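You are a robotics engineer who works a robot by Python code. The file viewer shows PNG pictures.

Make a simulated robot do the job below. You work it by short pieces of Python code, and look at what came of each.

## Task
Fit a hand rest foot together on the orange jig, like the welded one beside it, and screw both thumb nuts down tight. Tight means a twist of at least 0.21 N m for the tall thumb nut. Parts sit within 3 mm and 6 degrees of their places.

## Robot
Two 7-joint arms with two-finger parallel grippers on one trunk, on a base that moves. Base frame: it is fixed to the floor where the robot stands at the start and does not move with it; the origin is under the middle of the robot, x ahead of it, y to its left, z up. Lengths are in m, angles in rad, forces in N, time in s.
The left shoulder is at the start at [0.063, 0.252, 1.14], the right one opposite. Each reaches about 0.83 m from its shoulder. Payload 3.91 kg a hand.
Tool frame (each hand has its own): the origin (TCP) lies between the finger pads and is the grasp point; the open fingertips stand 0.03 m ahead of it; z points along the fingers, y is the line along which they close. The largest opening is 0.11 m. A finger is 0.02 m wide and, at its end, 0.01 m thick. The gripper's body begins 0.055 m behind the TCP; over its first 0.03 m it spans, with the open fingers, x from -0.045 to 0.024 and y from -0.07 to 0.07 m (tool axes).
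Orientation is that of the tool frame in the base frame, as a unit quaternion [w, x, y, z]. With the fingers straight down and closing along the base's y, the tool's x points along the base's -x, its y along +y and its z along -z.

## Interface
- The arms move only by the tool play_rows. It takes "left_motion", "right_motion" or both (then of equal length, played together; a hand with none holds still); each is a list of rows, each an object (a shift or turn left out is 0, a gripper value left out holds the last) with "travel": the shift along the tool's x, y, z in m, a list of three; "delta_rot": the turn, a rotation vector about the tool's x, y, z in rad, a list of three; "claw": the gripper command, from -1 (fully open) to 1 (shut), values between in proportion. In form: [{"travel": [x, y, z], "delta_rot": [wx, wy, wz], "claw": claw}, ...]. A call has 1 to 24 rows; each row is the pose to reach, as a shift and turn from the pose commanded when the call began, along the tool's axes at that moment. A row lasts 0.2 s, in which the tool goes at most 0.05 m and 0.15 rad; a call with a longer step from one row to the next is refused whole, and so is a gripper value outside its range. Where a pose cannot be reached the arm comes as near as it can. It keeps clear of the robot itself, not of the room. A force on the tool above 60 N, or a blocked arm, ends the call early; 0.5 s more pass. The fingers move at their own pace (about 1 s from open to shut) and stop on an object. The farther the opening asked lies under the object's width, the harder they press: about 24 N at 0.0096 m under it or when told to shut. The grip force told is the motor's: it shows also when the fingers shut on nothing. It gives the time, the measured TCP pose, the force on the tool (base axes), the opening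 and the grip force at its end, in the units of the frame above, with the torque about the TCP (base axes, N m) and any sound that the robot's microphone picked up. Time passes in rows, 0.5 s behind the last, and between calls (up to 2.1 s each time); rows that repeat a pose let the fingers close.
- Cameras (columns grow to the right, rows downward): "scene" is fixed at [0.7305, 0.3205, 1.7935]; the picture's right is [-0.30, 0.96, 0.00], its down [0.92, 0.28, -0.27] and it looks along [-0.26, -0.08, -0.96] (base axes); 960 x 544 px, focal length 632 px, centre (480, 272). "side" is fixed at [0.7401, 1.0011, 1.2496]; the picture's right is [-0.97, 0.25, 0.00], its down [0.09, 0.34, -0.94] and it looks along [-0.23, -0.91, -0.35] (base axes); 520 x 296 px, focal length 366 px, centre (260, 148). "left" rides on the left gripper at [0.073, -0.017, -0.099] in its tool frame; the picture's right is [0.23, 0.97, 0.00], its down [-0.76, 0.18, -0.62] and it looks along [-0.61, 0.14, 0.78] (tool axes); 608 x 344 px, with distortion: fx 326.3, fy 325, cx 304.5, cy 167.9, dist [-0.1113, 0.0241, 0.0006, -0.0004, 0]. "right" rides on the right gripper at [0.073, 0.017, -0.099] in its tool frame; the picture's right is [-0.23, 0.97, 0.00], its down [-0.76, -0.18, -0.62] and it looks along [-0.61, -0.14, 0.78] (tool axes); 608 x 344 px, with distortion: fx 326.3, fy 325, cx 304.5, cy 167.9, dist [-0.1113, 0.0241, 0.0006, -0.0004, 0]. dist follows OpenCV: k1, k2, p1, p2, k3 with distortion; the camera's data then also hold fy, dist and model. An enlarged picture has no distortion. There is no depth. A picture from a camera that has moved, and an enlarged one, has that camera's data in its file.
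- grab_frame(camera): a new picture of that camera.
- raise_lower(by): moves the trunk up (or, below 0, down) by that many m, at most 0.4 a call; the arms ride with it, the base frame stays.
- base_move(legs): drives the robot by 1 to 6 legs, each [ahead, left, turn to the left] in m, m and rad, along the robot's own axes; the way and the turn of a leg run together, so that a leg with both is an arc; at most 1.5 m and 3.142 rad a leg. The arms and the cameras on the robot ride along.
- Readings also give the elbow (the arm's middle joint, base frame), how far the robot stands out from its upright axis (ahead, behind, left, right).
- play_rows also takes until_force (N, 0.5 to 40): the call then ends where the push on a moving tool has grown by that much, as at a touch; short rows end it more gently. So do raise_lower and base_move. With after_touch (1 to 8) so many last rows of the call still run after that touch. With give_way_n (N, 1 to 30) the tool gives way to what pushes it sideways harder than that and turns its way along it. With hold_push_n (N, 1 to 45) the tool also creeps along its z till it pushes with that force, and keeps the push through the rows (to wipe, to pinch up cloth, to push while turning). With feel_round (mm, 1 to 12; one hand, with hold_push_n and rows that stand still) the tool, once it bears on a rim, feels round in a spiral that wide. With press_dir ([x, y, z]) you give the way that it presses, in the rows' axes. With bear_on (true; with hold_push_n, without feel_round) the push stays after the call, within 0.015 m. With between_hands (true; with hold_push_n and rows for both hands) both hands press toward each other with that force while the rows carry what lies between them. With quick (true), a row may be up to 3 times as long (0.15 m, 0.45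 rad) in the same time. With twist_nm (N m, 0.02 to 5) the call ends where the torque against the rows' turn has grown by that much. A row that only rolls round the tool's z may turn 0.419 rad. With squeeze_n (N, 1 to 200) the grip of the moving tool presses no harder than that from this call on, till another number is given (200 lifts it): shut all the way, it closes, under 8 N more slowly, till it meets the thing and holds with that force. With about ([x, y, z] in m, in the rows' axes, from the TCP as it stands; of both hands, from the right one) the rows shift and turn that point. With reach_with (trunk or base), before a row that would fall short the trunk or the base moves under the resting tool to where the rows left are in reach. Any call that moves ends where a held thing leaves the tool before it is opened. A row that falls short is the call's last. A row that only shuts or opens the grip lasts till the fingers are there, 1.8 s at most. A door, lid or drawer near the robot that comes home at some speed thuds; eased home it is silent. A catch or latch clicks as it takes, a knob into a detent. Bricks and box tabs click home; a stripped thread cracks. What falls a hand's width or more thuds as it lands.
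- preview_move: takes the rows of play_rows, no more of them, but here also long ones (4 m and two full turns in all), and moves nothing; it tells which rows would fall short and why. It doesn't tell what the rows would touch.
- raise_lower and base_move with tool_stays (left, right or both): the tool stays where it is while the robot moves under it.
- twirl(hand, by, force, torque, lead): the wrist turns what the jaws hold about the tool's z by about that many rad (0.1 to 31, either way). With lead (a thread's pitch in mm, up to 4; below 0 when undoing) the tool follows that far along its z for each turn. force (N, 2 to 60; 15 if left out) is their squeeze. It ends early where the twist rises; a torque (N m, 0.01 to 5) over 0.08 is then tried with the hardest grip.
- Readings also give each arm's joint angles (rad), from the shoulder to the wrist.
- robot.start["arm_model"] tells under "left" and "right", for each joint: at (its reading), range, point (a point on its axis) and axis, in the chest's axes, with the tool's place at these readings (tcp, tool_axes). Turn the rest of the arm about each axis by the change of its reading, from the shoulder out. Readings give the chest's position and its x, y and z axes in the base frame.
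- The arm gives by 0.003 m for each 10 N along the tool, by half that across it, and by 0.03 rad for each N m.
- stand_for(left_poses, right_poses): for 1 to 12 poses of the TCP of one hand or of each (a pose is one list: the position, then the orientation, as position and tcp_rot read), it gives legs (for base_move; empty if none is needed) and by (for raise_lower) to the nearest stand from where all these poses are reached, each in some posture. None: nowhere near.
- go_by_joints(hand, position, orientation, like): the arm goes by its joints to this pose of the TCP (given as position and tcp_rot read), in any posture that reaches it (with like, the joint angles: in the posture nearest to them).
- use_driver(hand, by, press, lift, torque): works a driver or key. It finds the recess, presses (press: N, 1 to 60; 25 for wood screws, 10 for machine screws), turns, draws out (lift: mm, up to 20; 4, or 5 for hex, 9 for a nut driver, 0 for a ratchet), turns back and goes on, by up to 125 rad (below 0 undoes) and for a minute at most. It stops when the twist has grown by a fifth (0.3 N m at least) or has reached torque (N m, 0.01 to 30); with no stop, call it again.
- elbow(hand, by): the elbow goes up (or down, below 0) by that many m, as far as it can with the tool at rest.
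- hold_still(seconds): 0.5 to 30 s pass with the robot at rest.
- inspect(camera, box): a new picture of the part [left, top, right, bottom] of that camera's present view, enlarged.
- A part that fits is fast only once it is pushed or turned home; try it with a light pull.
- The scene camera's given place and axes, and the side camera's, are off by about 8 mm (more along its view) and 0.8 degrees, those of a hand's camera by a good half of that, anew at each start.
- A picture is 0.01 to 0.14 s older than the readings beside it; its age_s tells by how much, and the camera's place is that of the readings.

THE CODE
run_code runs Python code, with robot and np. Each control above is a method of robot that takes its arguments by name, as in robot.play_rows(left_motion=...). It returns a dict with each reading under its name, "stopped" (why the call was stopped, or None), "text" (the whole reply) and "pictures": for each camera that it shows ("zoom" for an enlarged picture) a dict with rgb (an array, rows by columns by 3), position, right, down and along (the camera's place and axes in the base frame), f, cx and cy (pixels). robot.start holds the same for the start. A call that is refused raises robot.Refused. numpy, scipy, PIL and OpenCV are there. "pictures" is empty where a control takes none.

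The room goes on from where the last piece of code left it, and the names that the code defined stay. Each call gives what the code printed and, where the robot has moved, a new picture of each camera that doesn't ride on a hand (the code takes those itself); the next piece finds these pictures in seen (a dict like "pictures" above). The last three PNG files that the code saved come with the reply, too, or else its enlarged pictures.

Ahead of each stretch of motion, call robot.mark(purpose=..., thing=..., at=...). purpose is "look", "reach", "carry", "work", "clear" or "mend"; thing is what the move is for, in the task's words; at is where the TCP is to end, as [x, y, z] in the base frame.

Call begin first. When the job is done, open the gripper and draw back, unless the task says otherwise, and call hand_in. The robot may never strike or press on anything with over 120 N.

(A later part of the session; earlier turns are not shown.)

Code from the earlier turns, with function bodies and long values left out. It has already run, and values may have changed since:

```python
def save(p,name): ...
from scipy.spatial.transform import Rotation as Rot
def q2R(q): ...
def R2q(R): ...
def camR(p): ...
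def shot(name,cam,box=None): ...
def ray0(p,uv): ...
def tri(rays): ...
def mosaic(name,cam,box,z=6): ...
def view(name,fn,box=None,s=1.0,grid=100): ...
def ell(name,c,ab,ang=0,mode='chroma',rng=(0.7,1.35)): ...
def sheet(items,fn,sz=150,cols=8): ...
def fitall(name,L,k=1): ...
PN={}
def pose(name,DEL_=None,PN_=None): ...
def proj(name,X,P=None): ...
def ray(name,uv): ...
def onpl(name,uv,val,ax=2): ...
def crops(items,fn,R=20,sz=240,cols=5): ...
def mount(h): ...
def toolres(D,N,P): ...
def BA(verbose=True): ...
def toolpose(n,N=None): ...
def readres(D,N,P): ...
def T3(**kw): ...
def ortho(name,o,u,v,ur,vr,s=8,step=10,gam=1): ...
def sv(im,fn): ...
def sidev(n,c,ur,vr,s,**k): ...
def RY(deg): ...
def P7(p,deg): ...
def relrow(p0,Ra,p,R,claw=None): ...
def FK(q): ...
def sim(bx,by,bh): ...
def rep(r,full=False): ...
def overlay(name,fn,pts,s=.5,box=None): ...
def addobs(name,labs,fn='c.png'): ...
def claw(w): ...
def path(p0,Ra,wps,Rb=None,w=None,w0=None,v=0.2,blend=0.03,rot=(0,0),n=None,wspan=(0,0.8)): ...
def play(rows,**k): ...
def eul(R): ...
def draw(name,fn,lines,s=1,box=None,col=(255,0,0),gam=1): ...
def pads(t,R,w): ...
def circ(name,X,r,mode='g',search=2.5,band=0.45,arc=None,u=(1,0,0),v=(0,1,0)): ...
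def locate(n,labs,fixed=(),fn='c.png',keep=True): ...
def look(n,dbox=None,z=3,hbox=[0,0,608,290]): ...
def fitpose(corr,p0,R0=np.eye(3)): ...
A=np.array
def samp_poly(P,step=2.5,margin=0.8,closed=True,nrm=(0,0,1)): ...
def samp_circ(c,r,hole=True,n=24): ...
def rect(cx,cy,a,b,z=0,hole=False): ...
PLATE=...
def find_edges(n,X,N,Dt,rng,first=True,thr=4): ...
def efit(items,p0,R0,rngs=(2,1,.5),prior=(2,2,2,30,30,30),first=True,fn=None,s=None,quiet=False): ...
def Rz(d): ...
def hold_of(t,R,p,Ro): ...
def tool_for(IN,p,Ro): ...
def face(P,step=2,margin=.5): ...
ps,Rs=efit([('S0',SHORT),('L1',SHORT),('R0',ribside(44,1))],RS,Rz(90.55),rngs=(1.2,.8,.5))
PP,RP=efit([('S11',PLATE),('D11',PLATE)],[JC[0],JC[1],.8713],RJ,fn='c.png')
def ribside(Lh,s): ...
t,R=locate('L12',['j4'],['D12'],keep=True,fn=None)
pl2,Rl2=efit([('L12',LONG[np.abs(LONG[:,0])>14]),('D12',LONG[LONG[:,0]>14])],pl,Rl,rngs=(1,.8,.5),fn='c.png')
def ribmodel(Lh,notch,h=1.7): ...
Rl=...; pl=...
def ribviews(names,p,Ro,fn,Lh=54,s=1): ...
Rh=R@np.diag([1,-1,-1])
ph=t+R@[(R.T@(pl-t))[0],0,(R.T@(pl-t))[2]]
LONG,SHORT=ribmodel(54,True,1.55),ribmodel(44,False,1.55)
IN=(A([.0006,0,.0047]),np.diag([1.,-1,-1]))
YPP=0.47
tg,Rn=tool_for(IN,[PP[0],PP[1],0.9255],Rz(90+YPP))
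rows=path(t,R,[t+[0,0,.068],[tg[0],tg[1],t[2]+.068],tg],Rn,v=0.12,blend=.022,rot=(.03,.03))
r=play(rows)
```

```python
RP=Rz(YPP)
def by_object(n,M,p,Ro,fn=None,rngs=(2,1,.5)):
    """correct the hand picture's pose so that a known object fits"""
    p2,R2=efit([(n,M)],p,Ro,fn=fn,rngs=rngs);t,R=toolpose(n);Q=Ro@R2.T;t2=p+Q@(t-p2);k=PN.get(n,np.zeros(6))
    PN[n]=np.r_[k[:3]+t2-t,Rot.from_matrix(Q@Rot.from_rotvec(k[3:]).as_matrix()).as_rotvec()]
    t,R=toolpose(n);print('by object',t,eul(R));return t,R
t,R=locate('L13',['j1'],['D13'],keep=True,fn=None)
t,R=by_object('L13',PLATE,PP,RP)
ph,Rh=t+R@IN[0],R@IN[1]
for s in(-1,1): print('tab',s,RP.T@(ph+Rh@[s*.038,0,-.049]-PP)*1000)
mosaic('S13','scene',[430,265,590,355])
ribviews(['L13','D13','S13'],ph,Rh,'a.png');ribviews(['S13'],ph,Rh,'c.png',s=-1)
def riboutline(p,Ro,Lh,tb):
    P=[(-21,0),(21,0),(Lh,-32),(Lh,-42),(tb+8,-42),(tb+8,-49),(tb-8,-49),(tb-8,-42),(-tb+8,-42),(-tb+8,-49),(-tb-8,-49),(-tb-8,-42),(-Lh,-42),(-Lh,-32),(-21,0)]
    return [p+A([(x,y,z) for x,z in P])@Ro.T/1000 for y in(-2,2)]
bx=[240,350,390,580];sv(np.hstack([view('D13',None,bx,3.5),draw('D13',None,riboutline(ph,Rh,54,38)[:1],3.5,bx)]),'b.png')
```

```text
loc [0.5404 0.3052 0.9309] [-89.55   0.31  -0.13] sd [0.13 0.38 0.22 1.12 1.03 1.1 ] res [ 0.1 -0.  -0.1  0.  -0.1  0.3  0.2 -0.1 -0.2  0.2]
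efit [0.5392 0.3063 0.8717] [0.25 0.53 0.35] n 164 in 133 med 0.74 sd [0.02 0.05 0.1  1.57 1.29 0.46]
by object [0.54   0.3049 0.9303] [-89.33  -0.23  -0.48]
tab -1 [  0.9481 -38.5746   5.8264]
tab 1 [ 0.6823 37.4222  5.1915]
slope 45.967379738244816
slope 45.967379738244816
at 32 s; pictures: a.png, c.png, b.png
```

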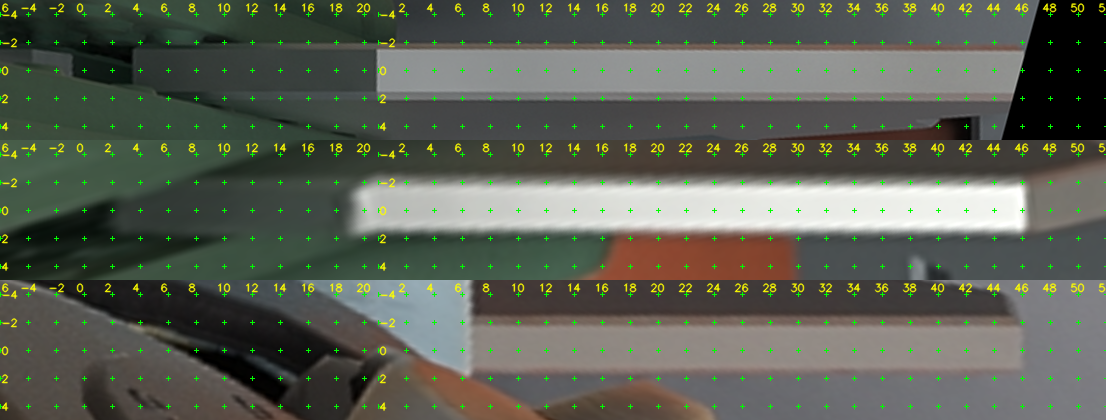

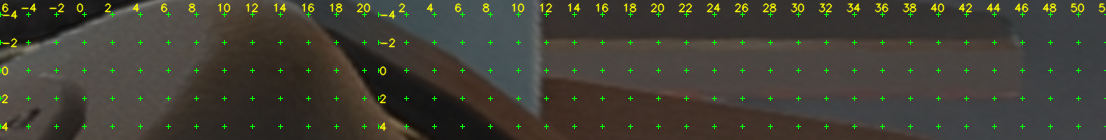

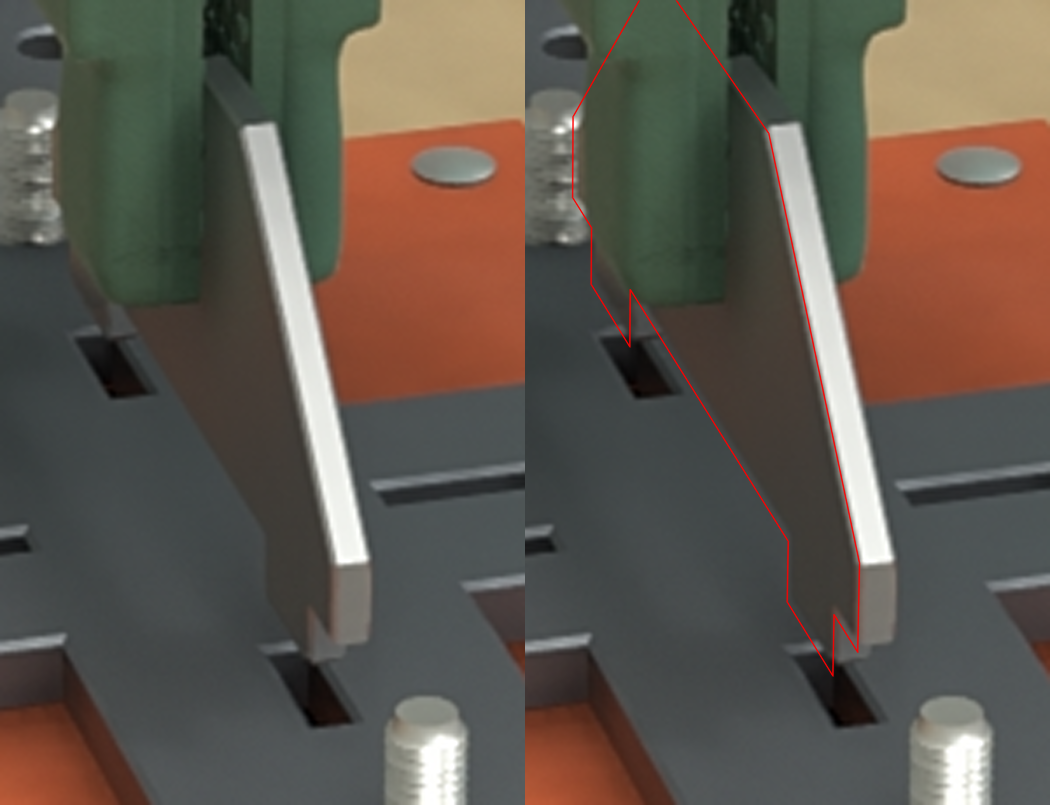

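```python
c=A([-.00095,.00055,0])
r=play(path(t,R,[t+c+[0,0,-.003],t+c+[0,0,-.0155]],v=0.012,blend=.001),until_force=5)
look('14',[220,110,325,232]);t,R=locate('L14',['j1'],['D14'],keep=True,fn=None)
t,R=by_object('L14',PLATE,PP,RP);ph,Rh=t+R@IN[0],R@IN[1]
for s in(-1,1): print('tab',s,RP.T@(ph+Rh@[s*.038,0,-.049]-PP)*1000)
view('D14','b.png',[200,360,440,600],3);
```

```text
t 34.3 p [0.5391, 0.3053, 0.9252] yaw/ty/tx [-89.68   0.08  -0.08] F [0.8, -0.3, -0.4] T [-0.04, -0.01, 0.01] open 0.0038 g 23.8 stop stopped in row 7 (left hand): the force on the tool changed by as much as was asked; the commanded pose now lies on the row's line, as far along as the tool got
  | left joints allow a turn about the tool's z of: [2.269, -3.491] | stopped in row 7 (left hand): the force on the tool changed by as much as was asked; the commanded pose now lies on the row's line, as far along as the tool got
loc [0.5388 0.3064 0.9238] [-89.63   0.2   -0.13] sd [0.14 0.42 0.24 1.15 1.07 1.14] res [ 0.2  0.2 -0.2 -0.  -0.2 -0.1 -0.1 -0.  -0.1 -0.1]
efit [0.5387 0.3059 0.8715] [0.19 0.43 0.54] n 153 in 122 med 0.71 sd [0.02 0.04 0.07 2.19 1.07 0.47]
by object [0.539  0.3066 0.9234] [-89.35  -0.24  -0.68]
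tab -1 [ -0.0483 -37.0387  -0.8829]
tab 1 [-0.2808 38.9556 -1.7834]
at 34 s; pictures: scene, side, a.png, b.png
```

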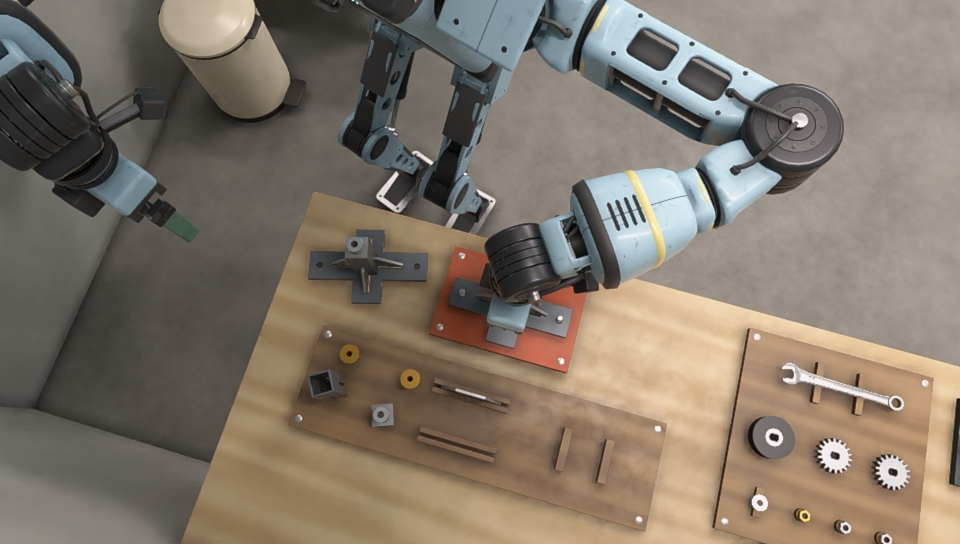

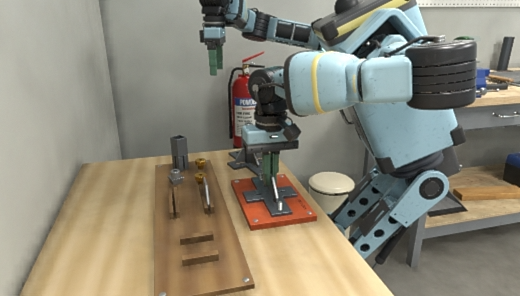

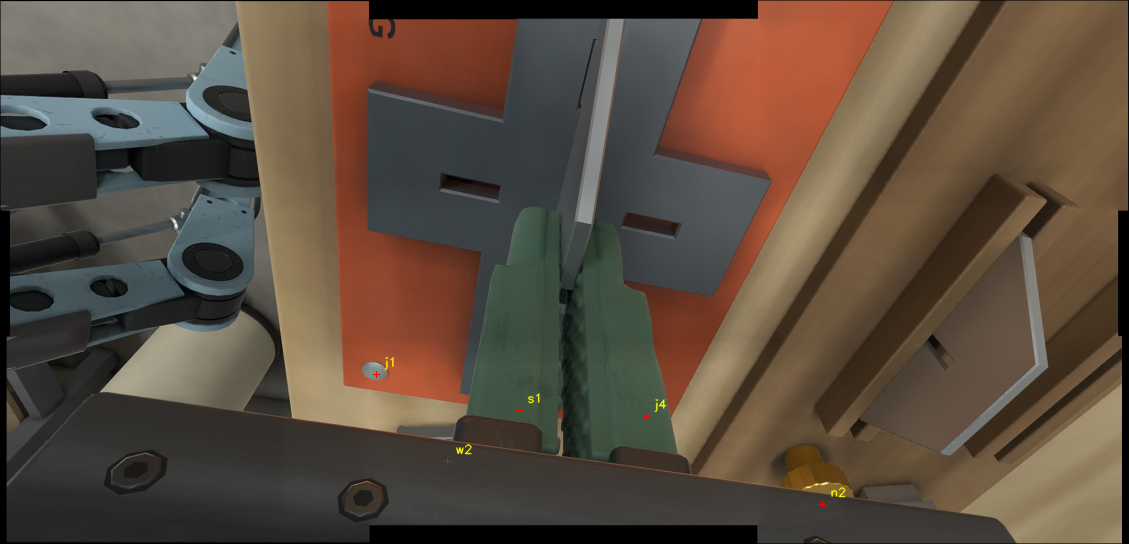

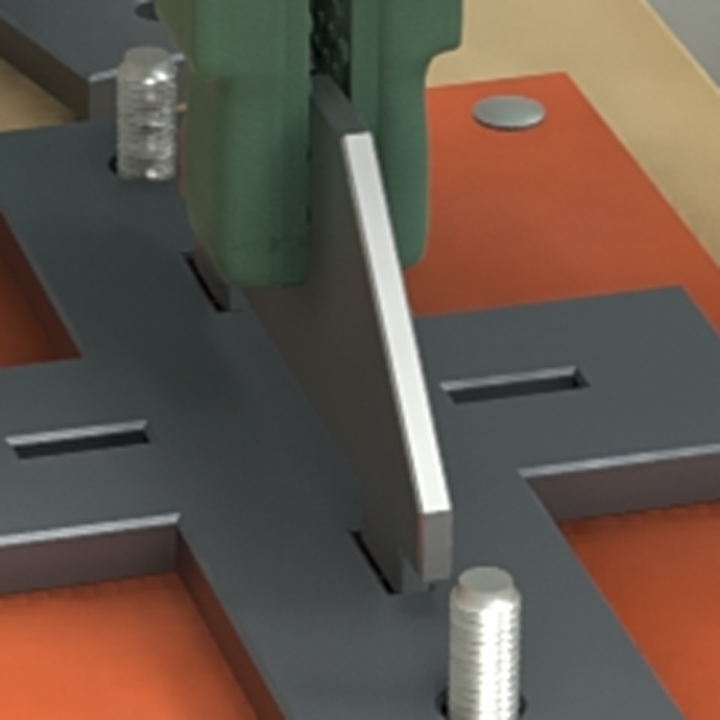

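```python
c=A([0.0001,-.0005,0])
robot.mark(purpose='work',thing='long rib',at=[float(t[0]),float(t[1]),0.9177])
r=play(path(t,R,[t+c+[0,0,-.001],t+c+[0,0,-.0095]],v=0.012,blend=.0005),until_force=10)
look('15',[220,110,325,232]);t,R=locate('L15',['j1'],['D15'],keep=True,fn=None)
mosaic('S15','scene',[430,265,590,355])
p2,R2=efit([('L15',PLATE),('D15',PLATE),('S15',PLATE)],PP,RP);ph,Rh=t+R@IN[0],R@IN[1]
for s in(-1,1): print('tab',s,R2.T@(ph+Rh@[s*.038,0,-.049]-p2)*1000)
view('D15','a.png',[200,360,440,600],3);
```

```text
t 35.7 p [0.5393, 0.3057, 0.9191] yaw/ty/tx [-89.51   0.16  -0.  ] F [-0.1, 0.5, 9.1] T [-0.13, -0.01, 0.02] open 0.0038 g 23.5 stop None
  | left joints allow a turn about the tool's z of: [2.269, -3.491]
loc [0.5389 0.3068 0.918 ] [-89.61   0.07  -0.04] sd [0.14 0.46 0.26 1.17 1.07 1.09] res [-0.1 -0.1  0.2  0.1  0.   0.2  0.6 -0.  -0.1  0.1]
efit [0.539  0.307  0.8714] [0.33 0.05 0.15] n 514 in 404 med 0.76 sd [0.02 0.02 0.03 0.52 0.76 0.35]
tab -1 [ -0.1623 -37.6725  -6.9968]
tab 1 [-0.2414 38.3271 -7.2479]
at 36 s; pictures: scene, side, a.png
```

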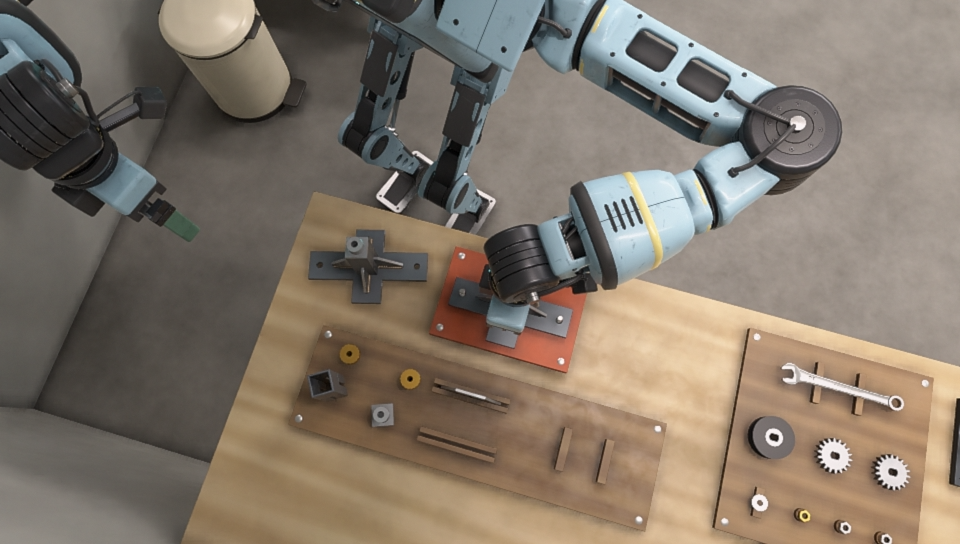

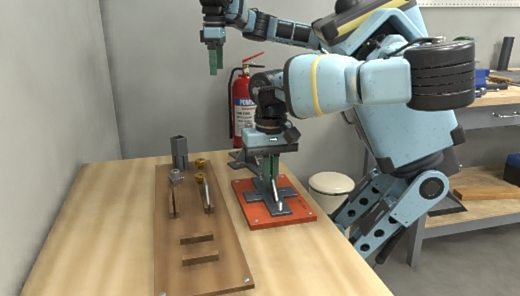

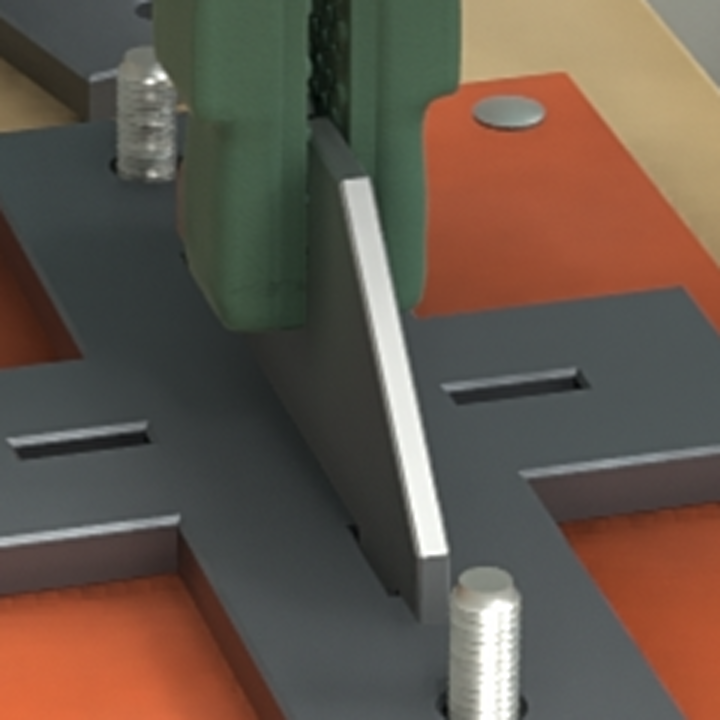

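```python
robot.mark(purpose='clear',thing='long rib',at=[float(t[0]),float(t[1]),0.965])
r=play([{'travel':[0,0,-.003],'claw':claw(.014)},{'travel':[0,0,-.003],'claw':claw(.018)}])
US=Rz(90.55)[:,0];gs=ps-US*.0145
pre=A([gs[0],gs[1],0.945])
rows=path(t,R,[[t[0],t[1],.965],[gs[0],gs[1],.965],pre],RY(-90+.55),w=0.022,w0=.018,v=.13,blend=.018,rot=(.03,.01));print(len(rows),robot.preview_move(left_motion=rows)['text'])
robot.mark(purpose='reach',thing='short rib',at=[float(gs[0]),float(gs[1]),0.912])
r=play(rows);print(pre,r['left_elbow'])
look('16',[160,105,325,232]);mosaic('S16','scene',[430,250,590,375]);view('D16','b.png');view('S16','c.png',s=.8);
```

```text
t 36.2 p [0.5391, 0.3055, 0.9169] yaw/ty/tx [-89.51   0.16  -0.  ] F [0.0, -0.5, 0.1] T [-0.02, 0.02, -0.03] open 0.018 g 0.1 stop None
  | left joints allow a turn about the tool's z of: [2.269, -3.491]
11 every row is in reach
t 38.8 p [0.6787, 0.2715, 0.9448] yaw/ty/tx [-89.68   0.08  -0.08] F [-0.6, -0.8, -0.3] T [0.0, 0.0, -0.01] open 0.021 g 0.0 stop None
  | left joints allow a turn about the tool's z of: [2.269, -3.665]
[0.6793 0.2724 0.945 ] [0.4529, 0.4746, 1.0743]
at 39 s; pictures: scene, side, a.png, b.png, c.png
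```

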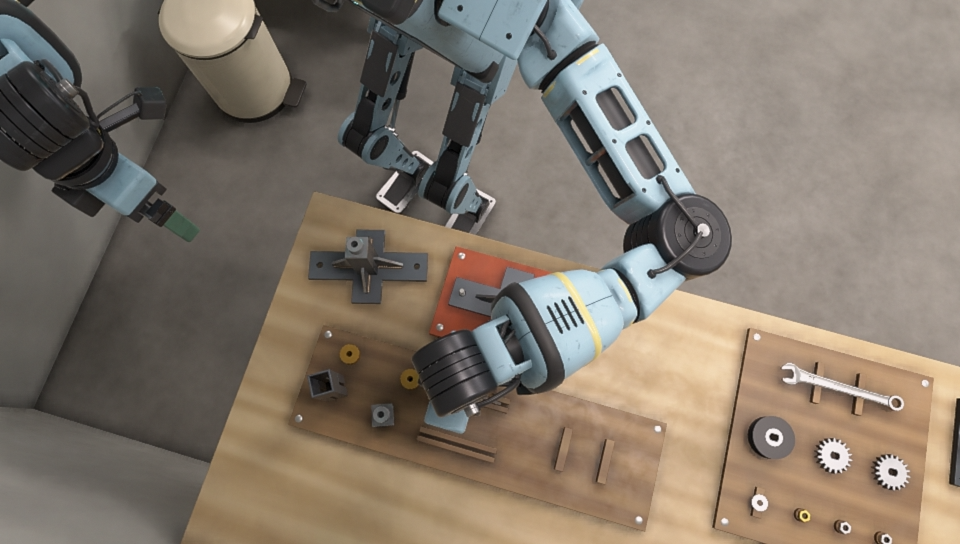

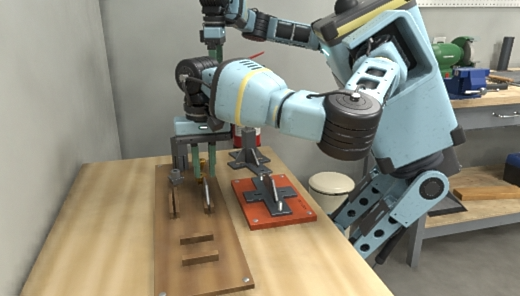

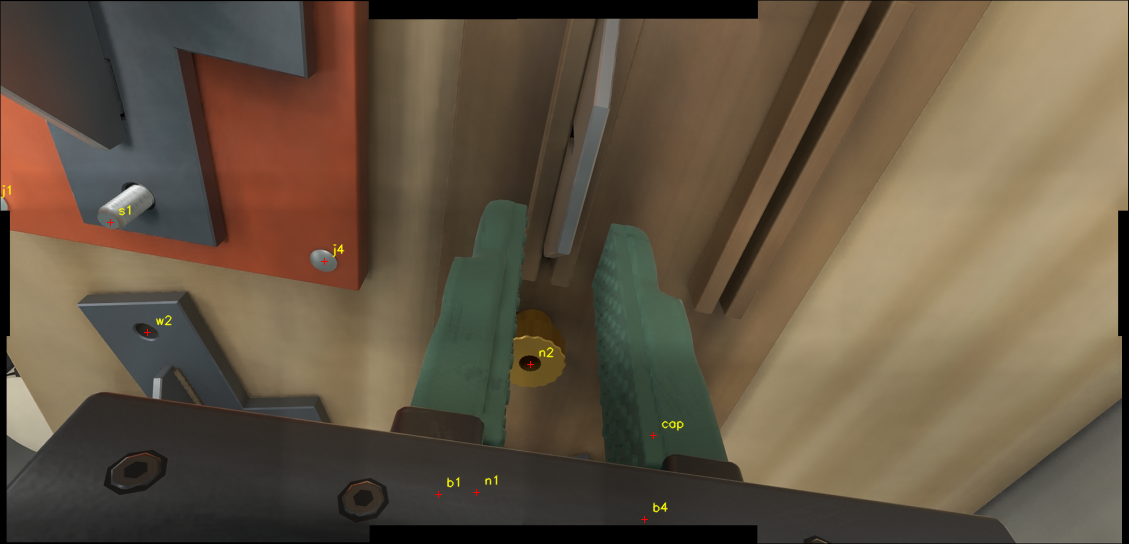

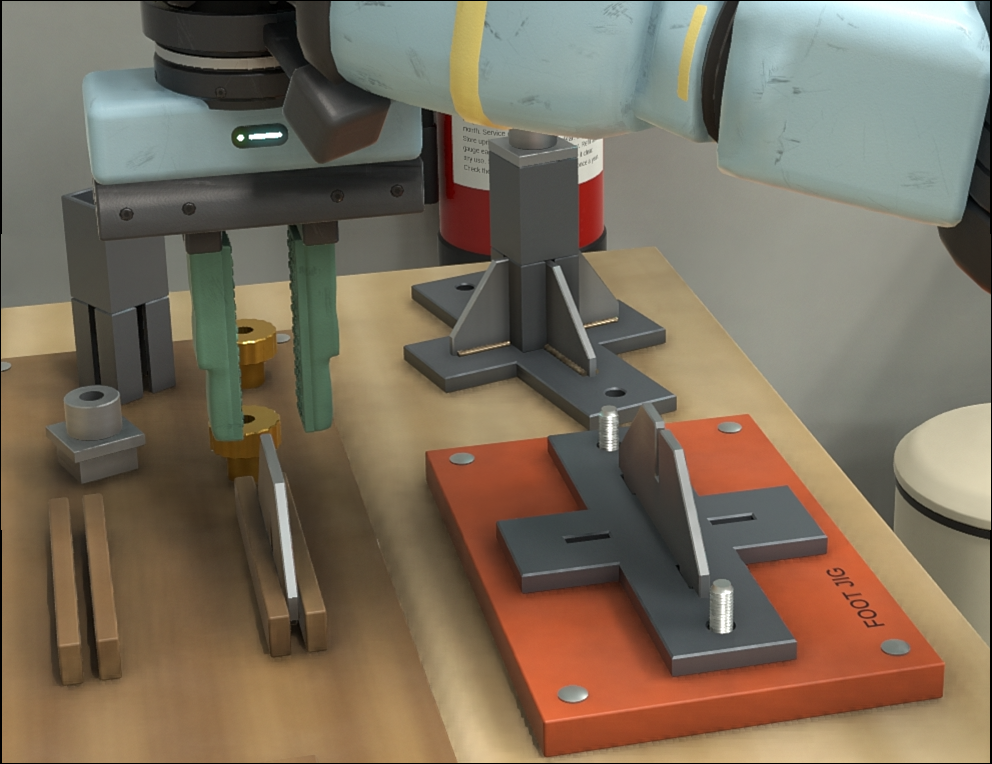

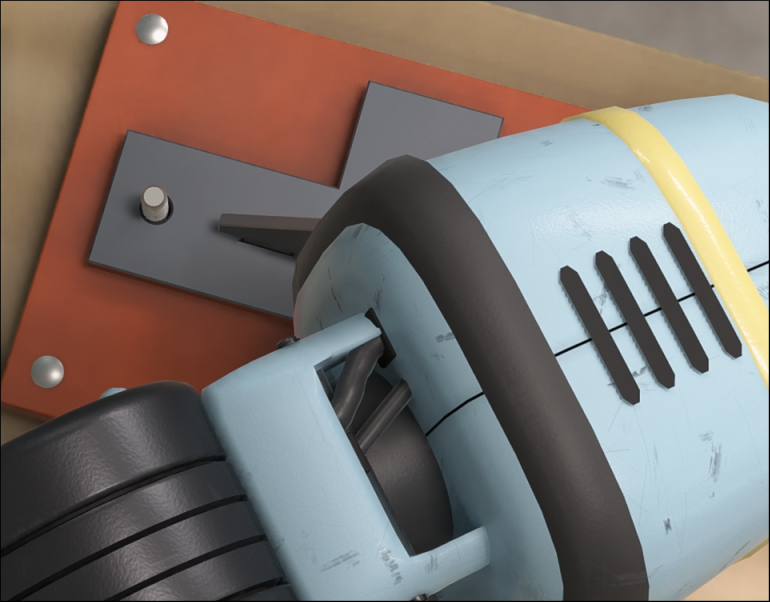

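```python
t,R=locate('L16',['j4','n2'],['D16'],keep=True,fn=None)
PP,RP=efit([('L16',PLATE),('D16',PLATE),('S16',PLATE)],p2,R2)
pL,RLg=efit([('D16',LONG[LONG[:,0]>-21.5]),('S16',LONG[LONG[:,0]<-30]),('D16',ribside(54,-1))],PP+[0,0,.042],RP@Rz(90))
ps,Rs=efit([('S0',SHORT),('L1',SHORT),('L16',SHORT[SHORT[:,0]>-21.5]),('L11',SHORT[SHORT[:,0]>-21.5])],ps,Rs,rngs=(.8,.5))
gs=ps-US*.0145;tg=A([gs[0]-.0002,gs[1],.912])
rows=path(t,R,[tg],RY(-90+.5),w=.014,v=.05);rows.append(dict(rows[-1],claw=1))
r=play(rows)
look('17',[150,115,250,225]);t,R=locate('L17',['j4'],['D17'],keep=True,fn=None)
print(R.T@(ps-t)*1000)
IN=(R.T@(A([ps[0],ps[1],.908])-t)*[1,0,1],np.diag([1.,-1,-1]))
ribviews(['L17','D17'],t+R@IN[0],R@IN[1],'b.png',44);ribviews(['S0','L16','D16'],A([ps[0],ps[1],.908]),Rs,'c.png',44)
```

```text
loc [0.6777 0.2724 0.944 ] [-89.58  -0.05  -0.12] sd [0.07 0.2  0.13 1.03 0.67 0.88] res [ 0.2  0.1 -0.3 -0.3  0.2  0.  -0.   0.1  0.3  0.5 -0.1 -0.1]
efit [0.539 0.306 0.871] [0.37 0.04 0.1 ] n 427 in 373 med 0.46 sd [0.02 0.02 0.03 0.4  0.68 0.34]
efit [0.5386 0.3063 0.913 ] [90.34  0.01  0.18] n 273 in 204 med 0.74 sd [0.05 0.14 0.09 1.95 2.11 0.68]
efit [0.6793 0.287  0.9082] [90.45  0.53 -0.11] n 555 in 429 med 0.71 sd [0.01 0.03 0.03 1.08 1.23 0.46]
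t 40.6 p [0.6788, 0.273, 0.9121] yaw/ty/tx [-89.03   0.    -0.  ] F [-0.2, 0.3, -0.2] T [-0.02, -0.01, 0.0] open 0.0037 g 23.9 stop None
  | left joints allow a turn about the tool's z of: [2.269, -3.84]
loc [0.6794 0.2736 0.9118] [-88.89  -0.     0.04] sd [0.1  0.33 0.21 1.28 0.9  1.25] res [ 0.1 -0.   0.1 -0.2 -0.   0.3  0.2 -0.2 -0.1  0.4]
[13.4558  0.0997  3.6175]
slope 39.408120990476064
slope 39.408120990476064
at 41 s; pictures: scene, side, a.png, b.png, c.png
```

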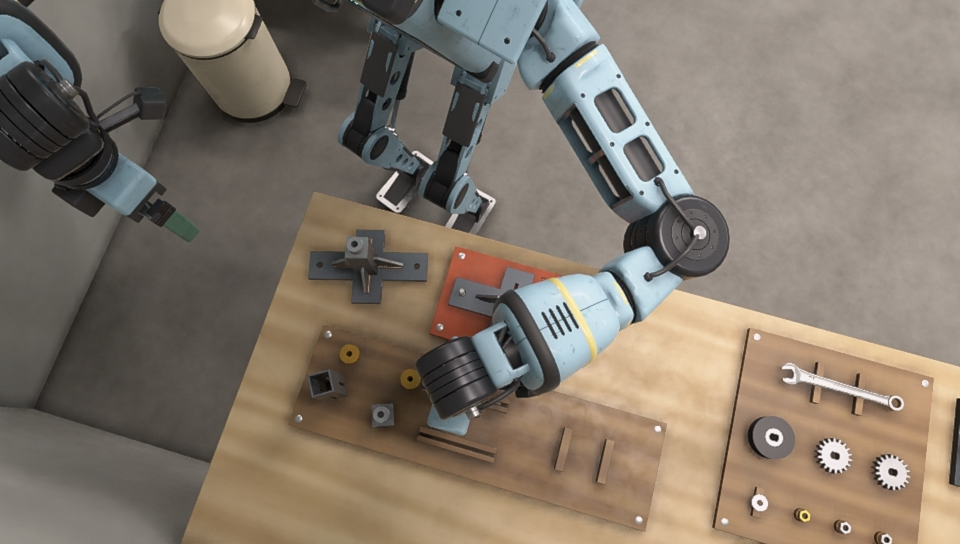

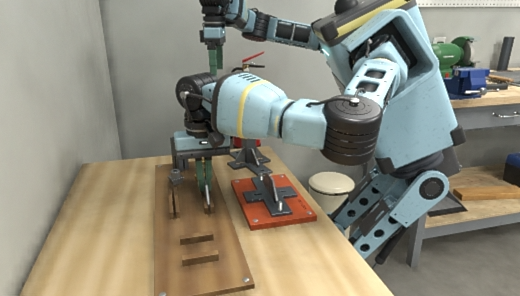

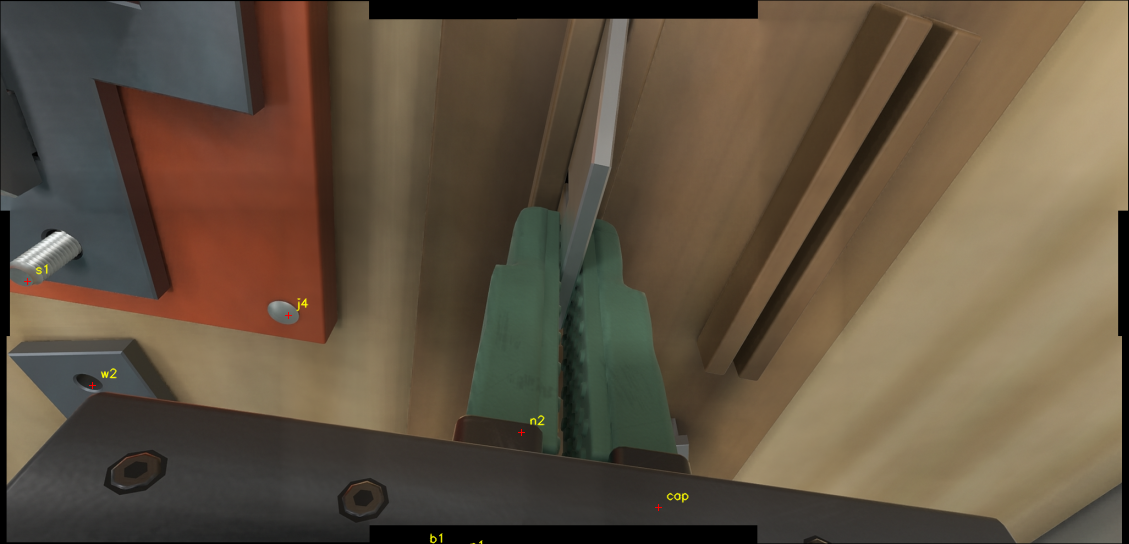

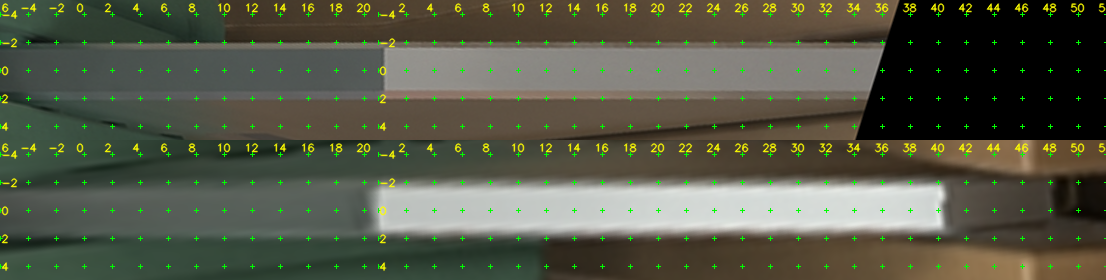

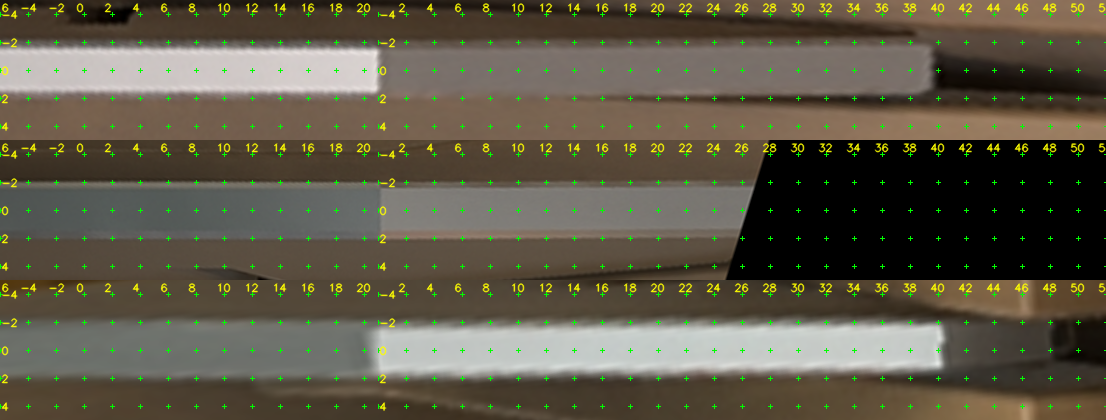

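```python
IN=(A([.0137,0,.0038]),np.diag([1.,-1,-1]));YPP=0.37;RP=Rz(YPP)
tg,Rn=tool_for(IN,[.5388,.3061,0.958],Rz(180+YPP))
rows=path(t,R,[[t[0],t[1],.985],[tg[0],tg[1],.985],tg],Rn,v=0.12,blend=.02,rot=(.035,.012));print(len(rows),robot.preview_move(left_motion=rows)['text'])
robot.mark(purpose='carry',thing='short rib',at=[float(tg[0]),float(tg[1]),0.9168])
r=play(rows);print(tg,r['left_elbow'])
look('18',[220,100,325,232]);view('D18','b.png',s=1.3);mosaic('S18','scene',[430,250,590,375]);view('S18','c.png',s=.8);
```

```text
20 every row is in reach
t 45.1 p [0.5545, 0.3055, 0.9627] yaw/ty/tx [-0.34  0.23  0.12] F [-0.6, 1.3, -1.3] T [-0.02, 0.0, -0.02] open 0.0037 g 24.3 stop None
  | left joints allow a turn about the tool's z of: [3.84, -1.92]
[0.5525 0.3062 0.9618] [0.3527, 0.5361, 1.1558]
at 45 s; pictures: scene, side, a.png, b.png, c.png
```

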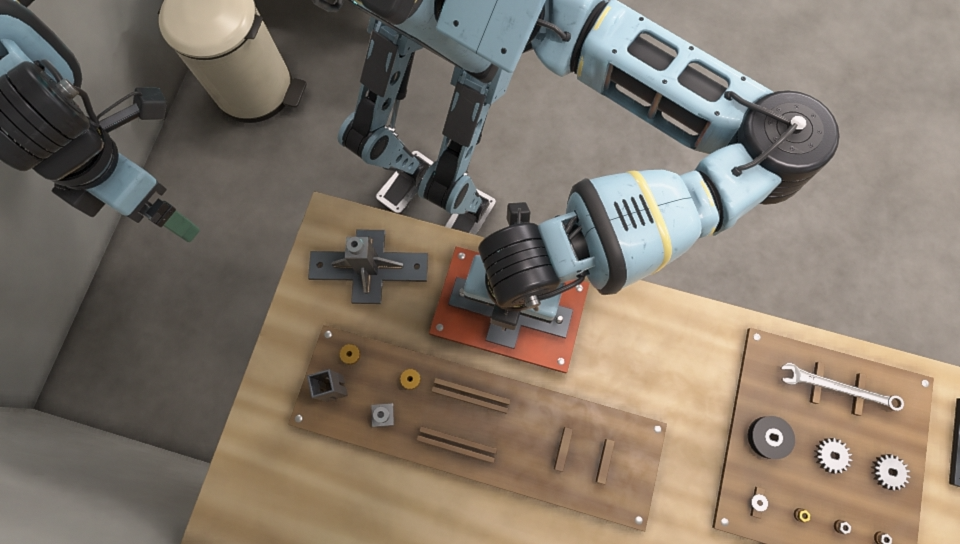

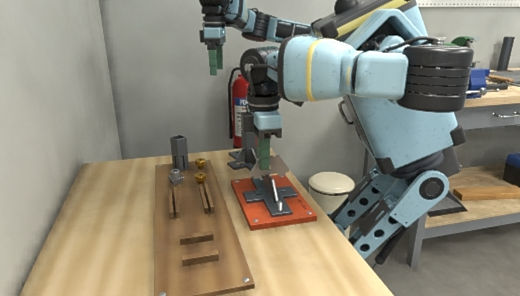

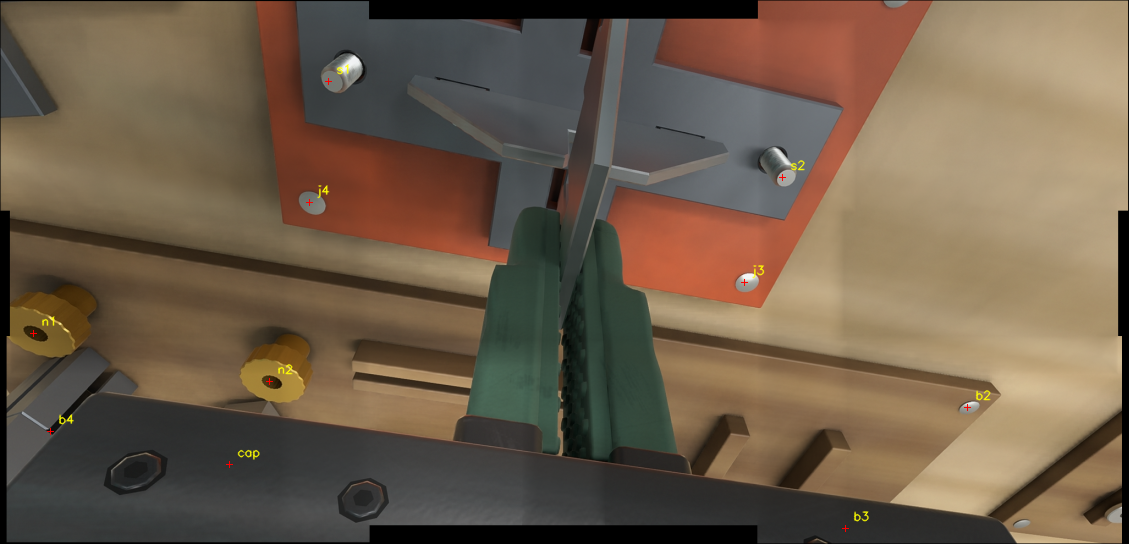

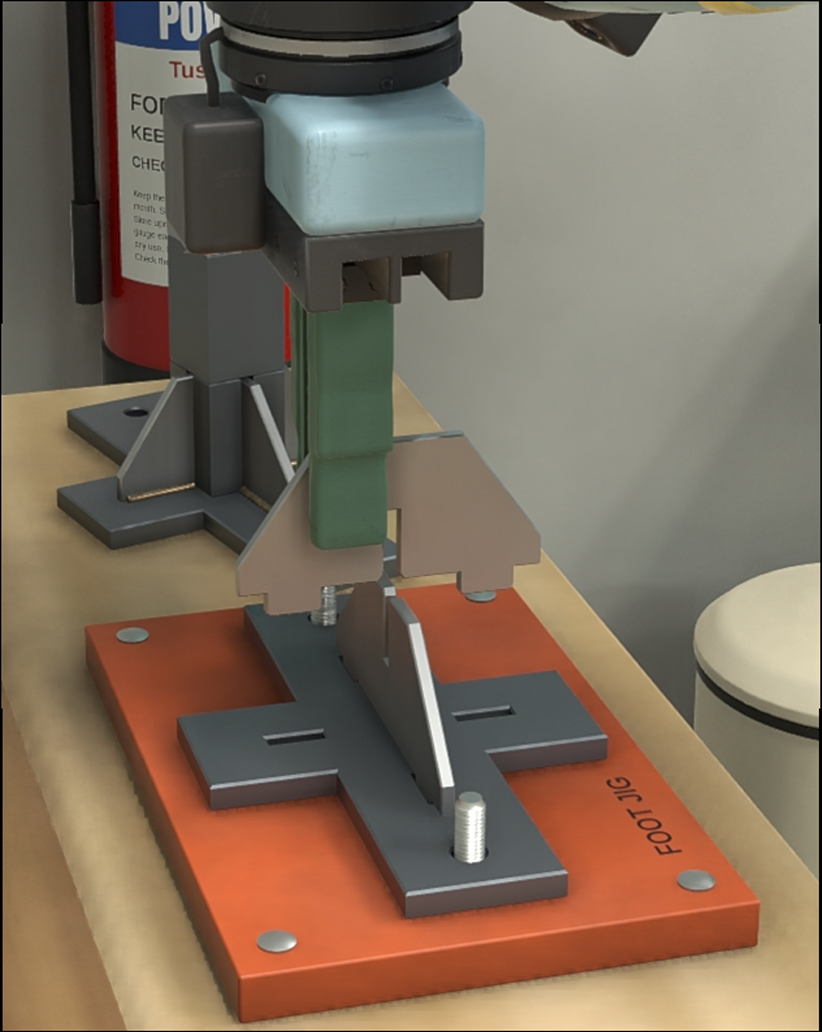

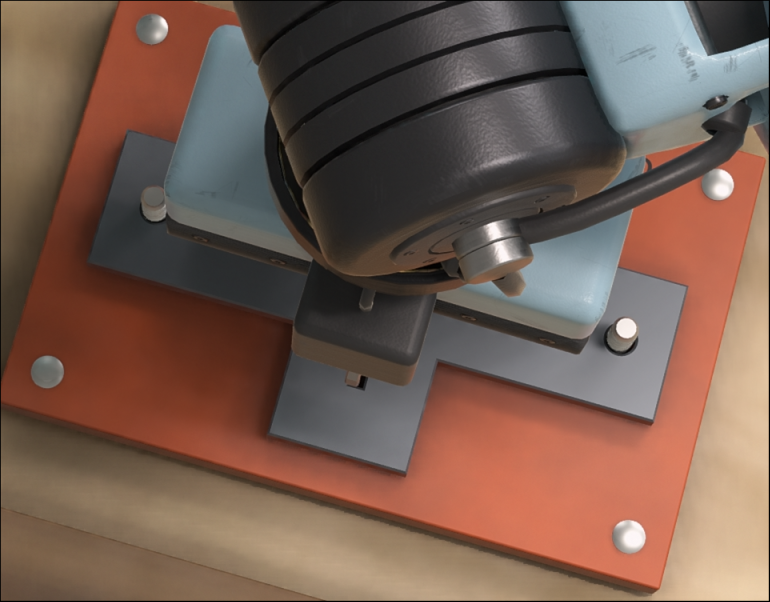

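```python
t,R=locate('L18',['j3','j4','b2','n1','n2','s1','s2'],[],keep=True,fn='c.png')
ph,Rh=t+R@IN[0],R@IN[1]
p2,R2=efit([('L18',PLATE),('D18',PLATE),('S18',PLATE)],PP,RP)
pL,RLg=efit([('D18',LONG[LONG[:,0]>-21.5]),('L18',LONG[np.abs(LONG[:,0])>10]),('S16',LONG[LONG[:,0]<-30])],pL,RLg,rngs=(1,.6,.5))
print('short',ph,'notch',RP.T@(ph+Rh@[0,0,-.021]-pL)*1000)
for s in(-1,1): print('tab',s,RP.T@(ph+Rh@[s*.028,0,-.049]-PP)*1000)
sv(ortho('D18',ph-.002*Rh[:,1],Rh[:,0],-Rh[:,2],(-50,50),(-4,54),11,step=4),'a.png');ribviews(['L18','S18'],ph,Rh,'b.png',44,s=-1)
```

```text
loc [0.5533 0.3054 0.9628] [-0.29  0.24  0.09] sd [0.07 0.06 0.08 0.23 0.74 0.19] res [-0.1  0.2  0.6  0.  -0.2  0.5 -0.2  0.1  0.6 -0.1 -0.7  0.3  0.  -1.5]
efit [0.5389 0.306  0.871 ] [0.4  0.01 0.03] n 564 in 485 med 0.49 sd [0.01 0.01 0.02 0.44 0.72 0.19]
efit [0.5388 0.3064 0.9124] [90.34  0.69 -0.17] n 361 in 303 med 0.63 sd [0.02 0.05 0.04 1.08 0.84 0.43]
short [0.5396 0.3055 0.9591] notch [ 0.6973 -0.8759 25.6212]
tab -1 [28.4564 -0.7595 38.9617]
tab 1 [-27.5394  -0.1157  39.1923]
slope 39.408120990476064
at 45 s; pictures: c.png, a.png, b.png
```

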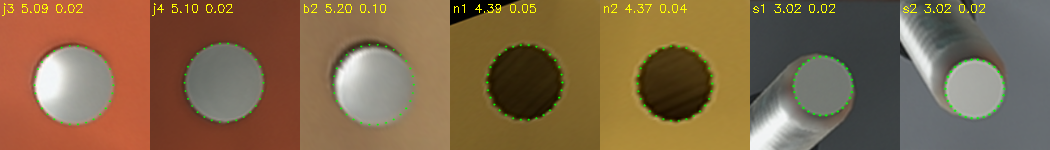

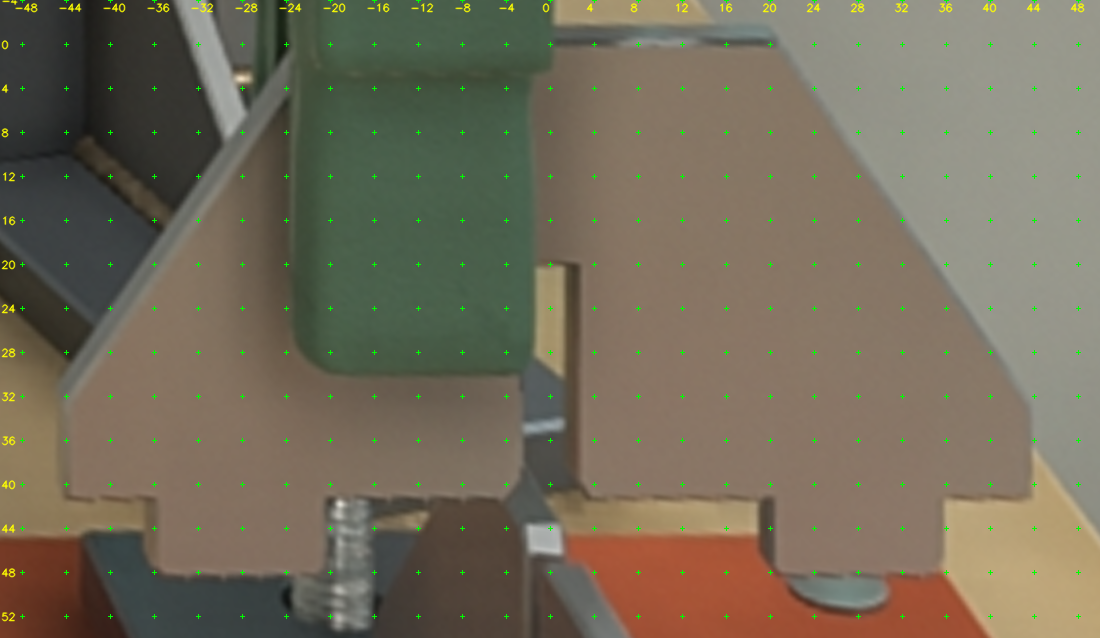

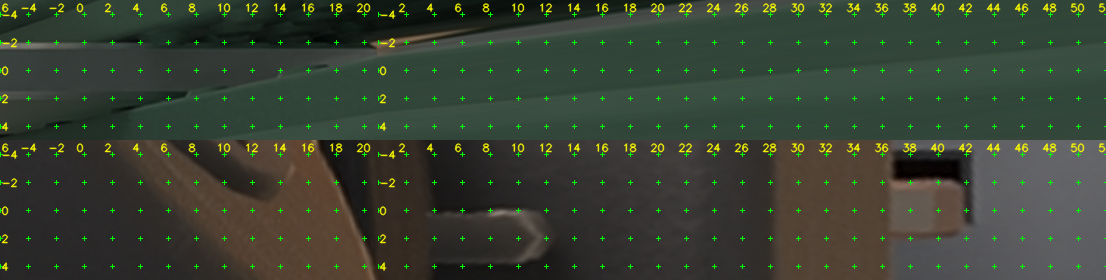

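```python
a,Rn=tool_for(IN,[.5389,.3062,0.955],Rz(180+.4));b,_=tool_for(IN,[.5389,.3062,0.9100],Rz(180+.4))
robot.mark(purpose='work',thing='short rib',at=[float(b[0]),float(b[1]),0.9163])
r=play(path(t,R,[a,b],Rn,v=0.018,blend=.001,rot=(0,.04)),until_force=6)
look('19',[220,110,325,232]);view('D19','b.png',[150,330,470,600],2.5)
t,R=locate('L19',['j3','j4','s1','s2'],[],keep=True,fn=None);ph,Rh=t+R@IN[0],R@IN[1]
print('short',ph,'notch',RP.T@(ph+Rh@[0,0,-.021]-pL)*1000)
for s in(-1,1): print('tab',s,RP.T@(ph+Rh@[s*.028,0,-.0485]-PP)*1000)
```

```text
t 48.9 p [0.554, 0.3059, 0.9228] yaw/ty/tx [ 0.69  0.11 -0.46] F [-1.7, -0.6, 0.0] T [-0.04, 0.01, -0.03] open 0.0037 g 23.7 stop stopped in row 16 (left hand): the force on the tool changed by as much as was asked; the commanded pose now lies on the row's line, as far along as the tool got
  | left joints allow a turn about the tool's z of: [3.84, -1.92] | stopped in row 16 (left hand): the force on the tool changed by as much as was asked; the commanded pose now lies on the row's line, as far along as the tool got
loc [0.5537 0.3068 0.9222] [ 0.74  0.19 -0.37] sd [0.07 0.09 0.07 0.88 1.04 0.57] res [-0.4  0.5  0.3  0.  -0.2  0.1  0.4 -0.5]
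short [0.54   0.3066 0.9185] notch [  1.084    0.0221 -14.9742]
tab -1 [28.8654  0.417  -1.1146]
tab 1 [-27.1332   0.059   -0.9212]
at 49 s; pictures: scene, side, a.png, b.png
```

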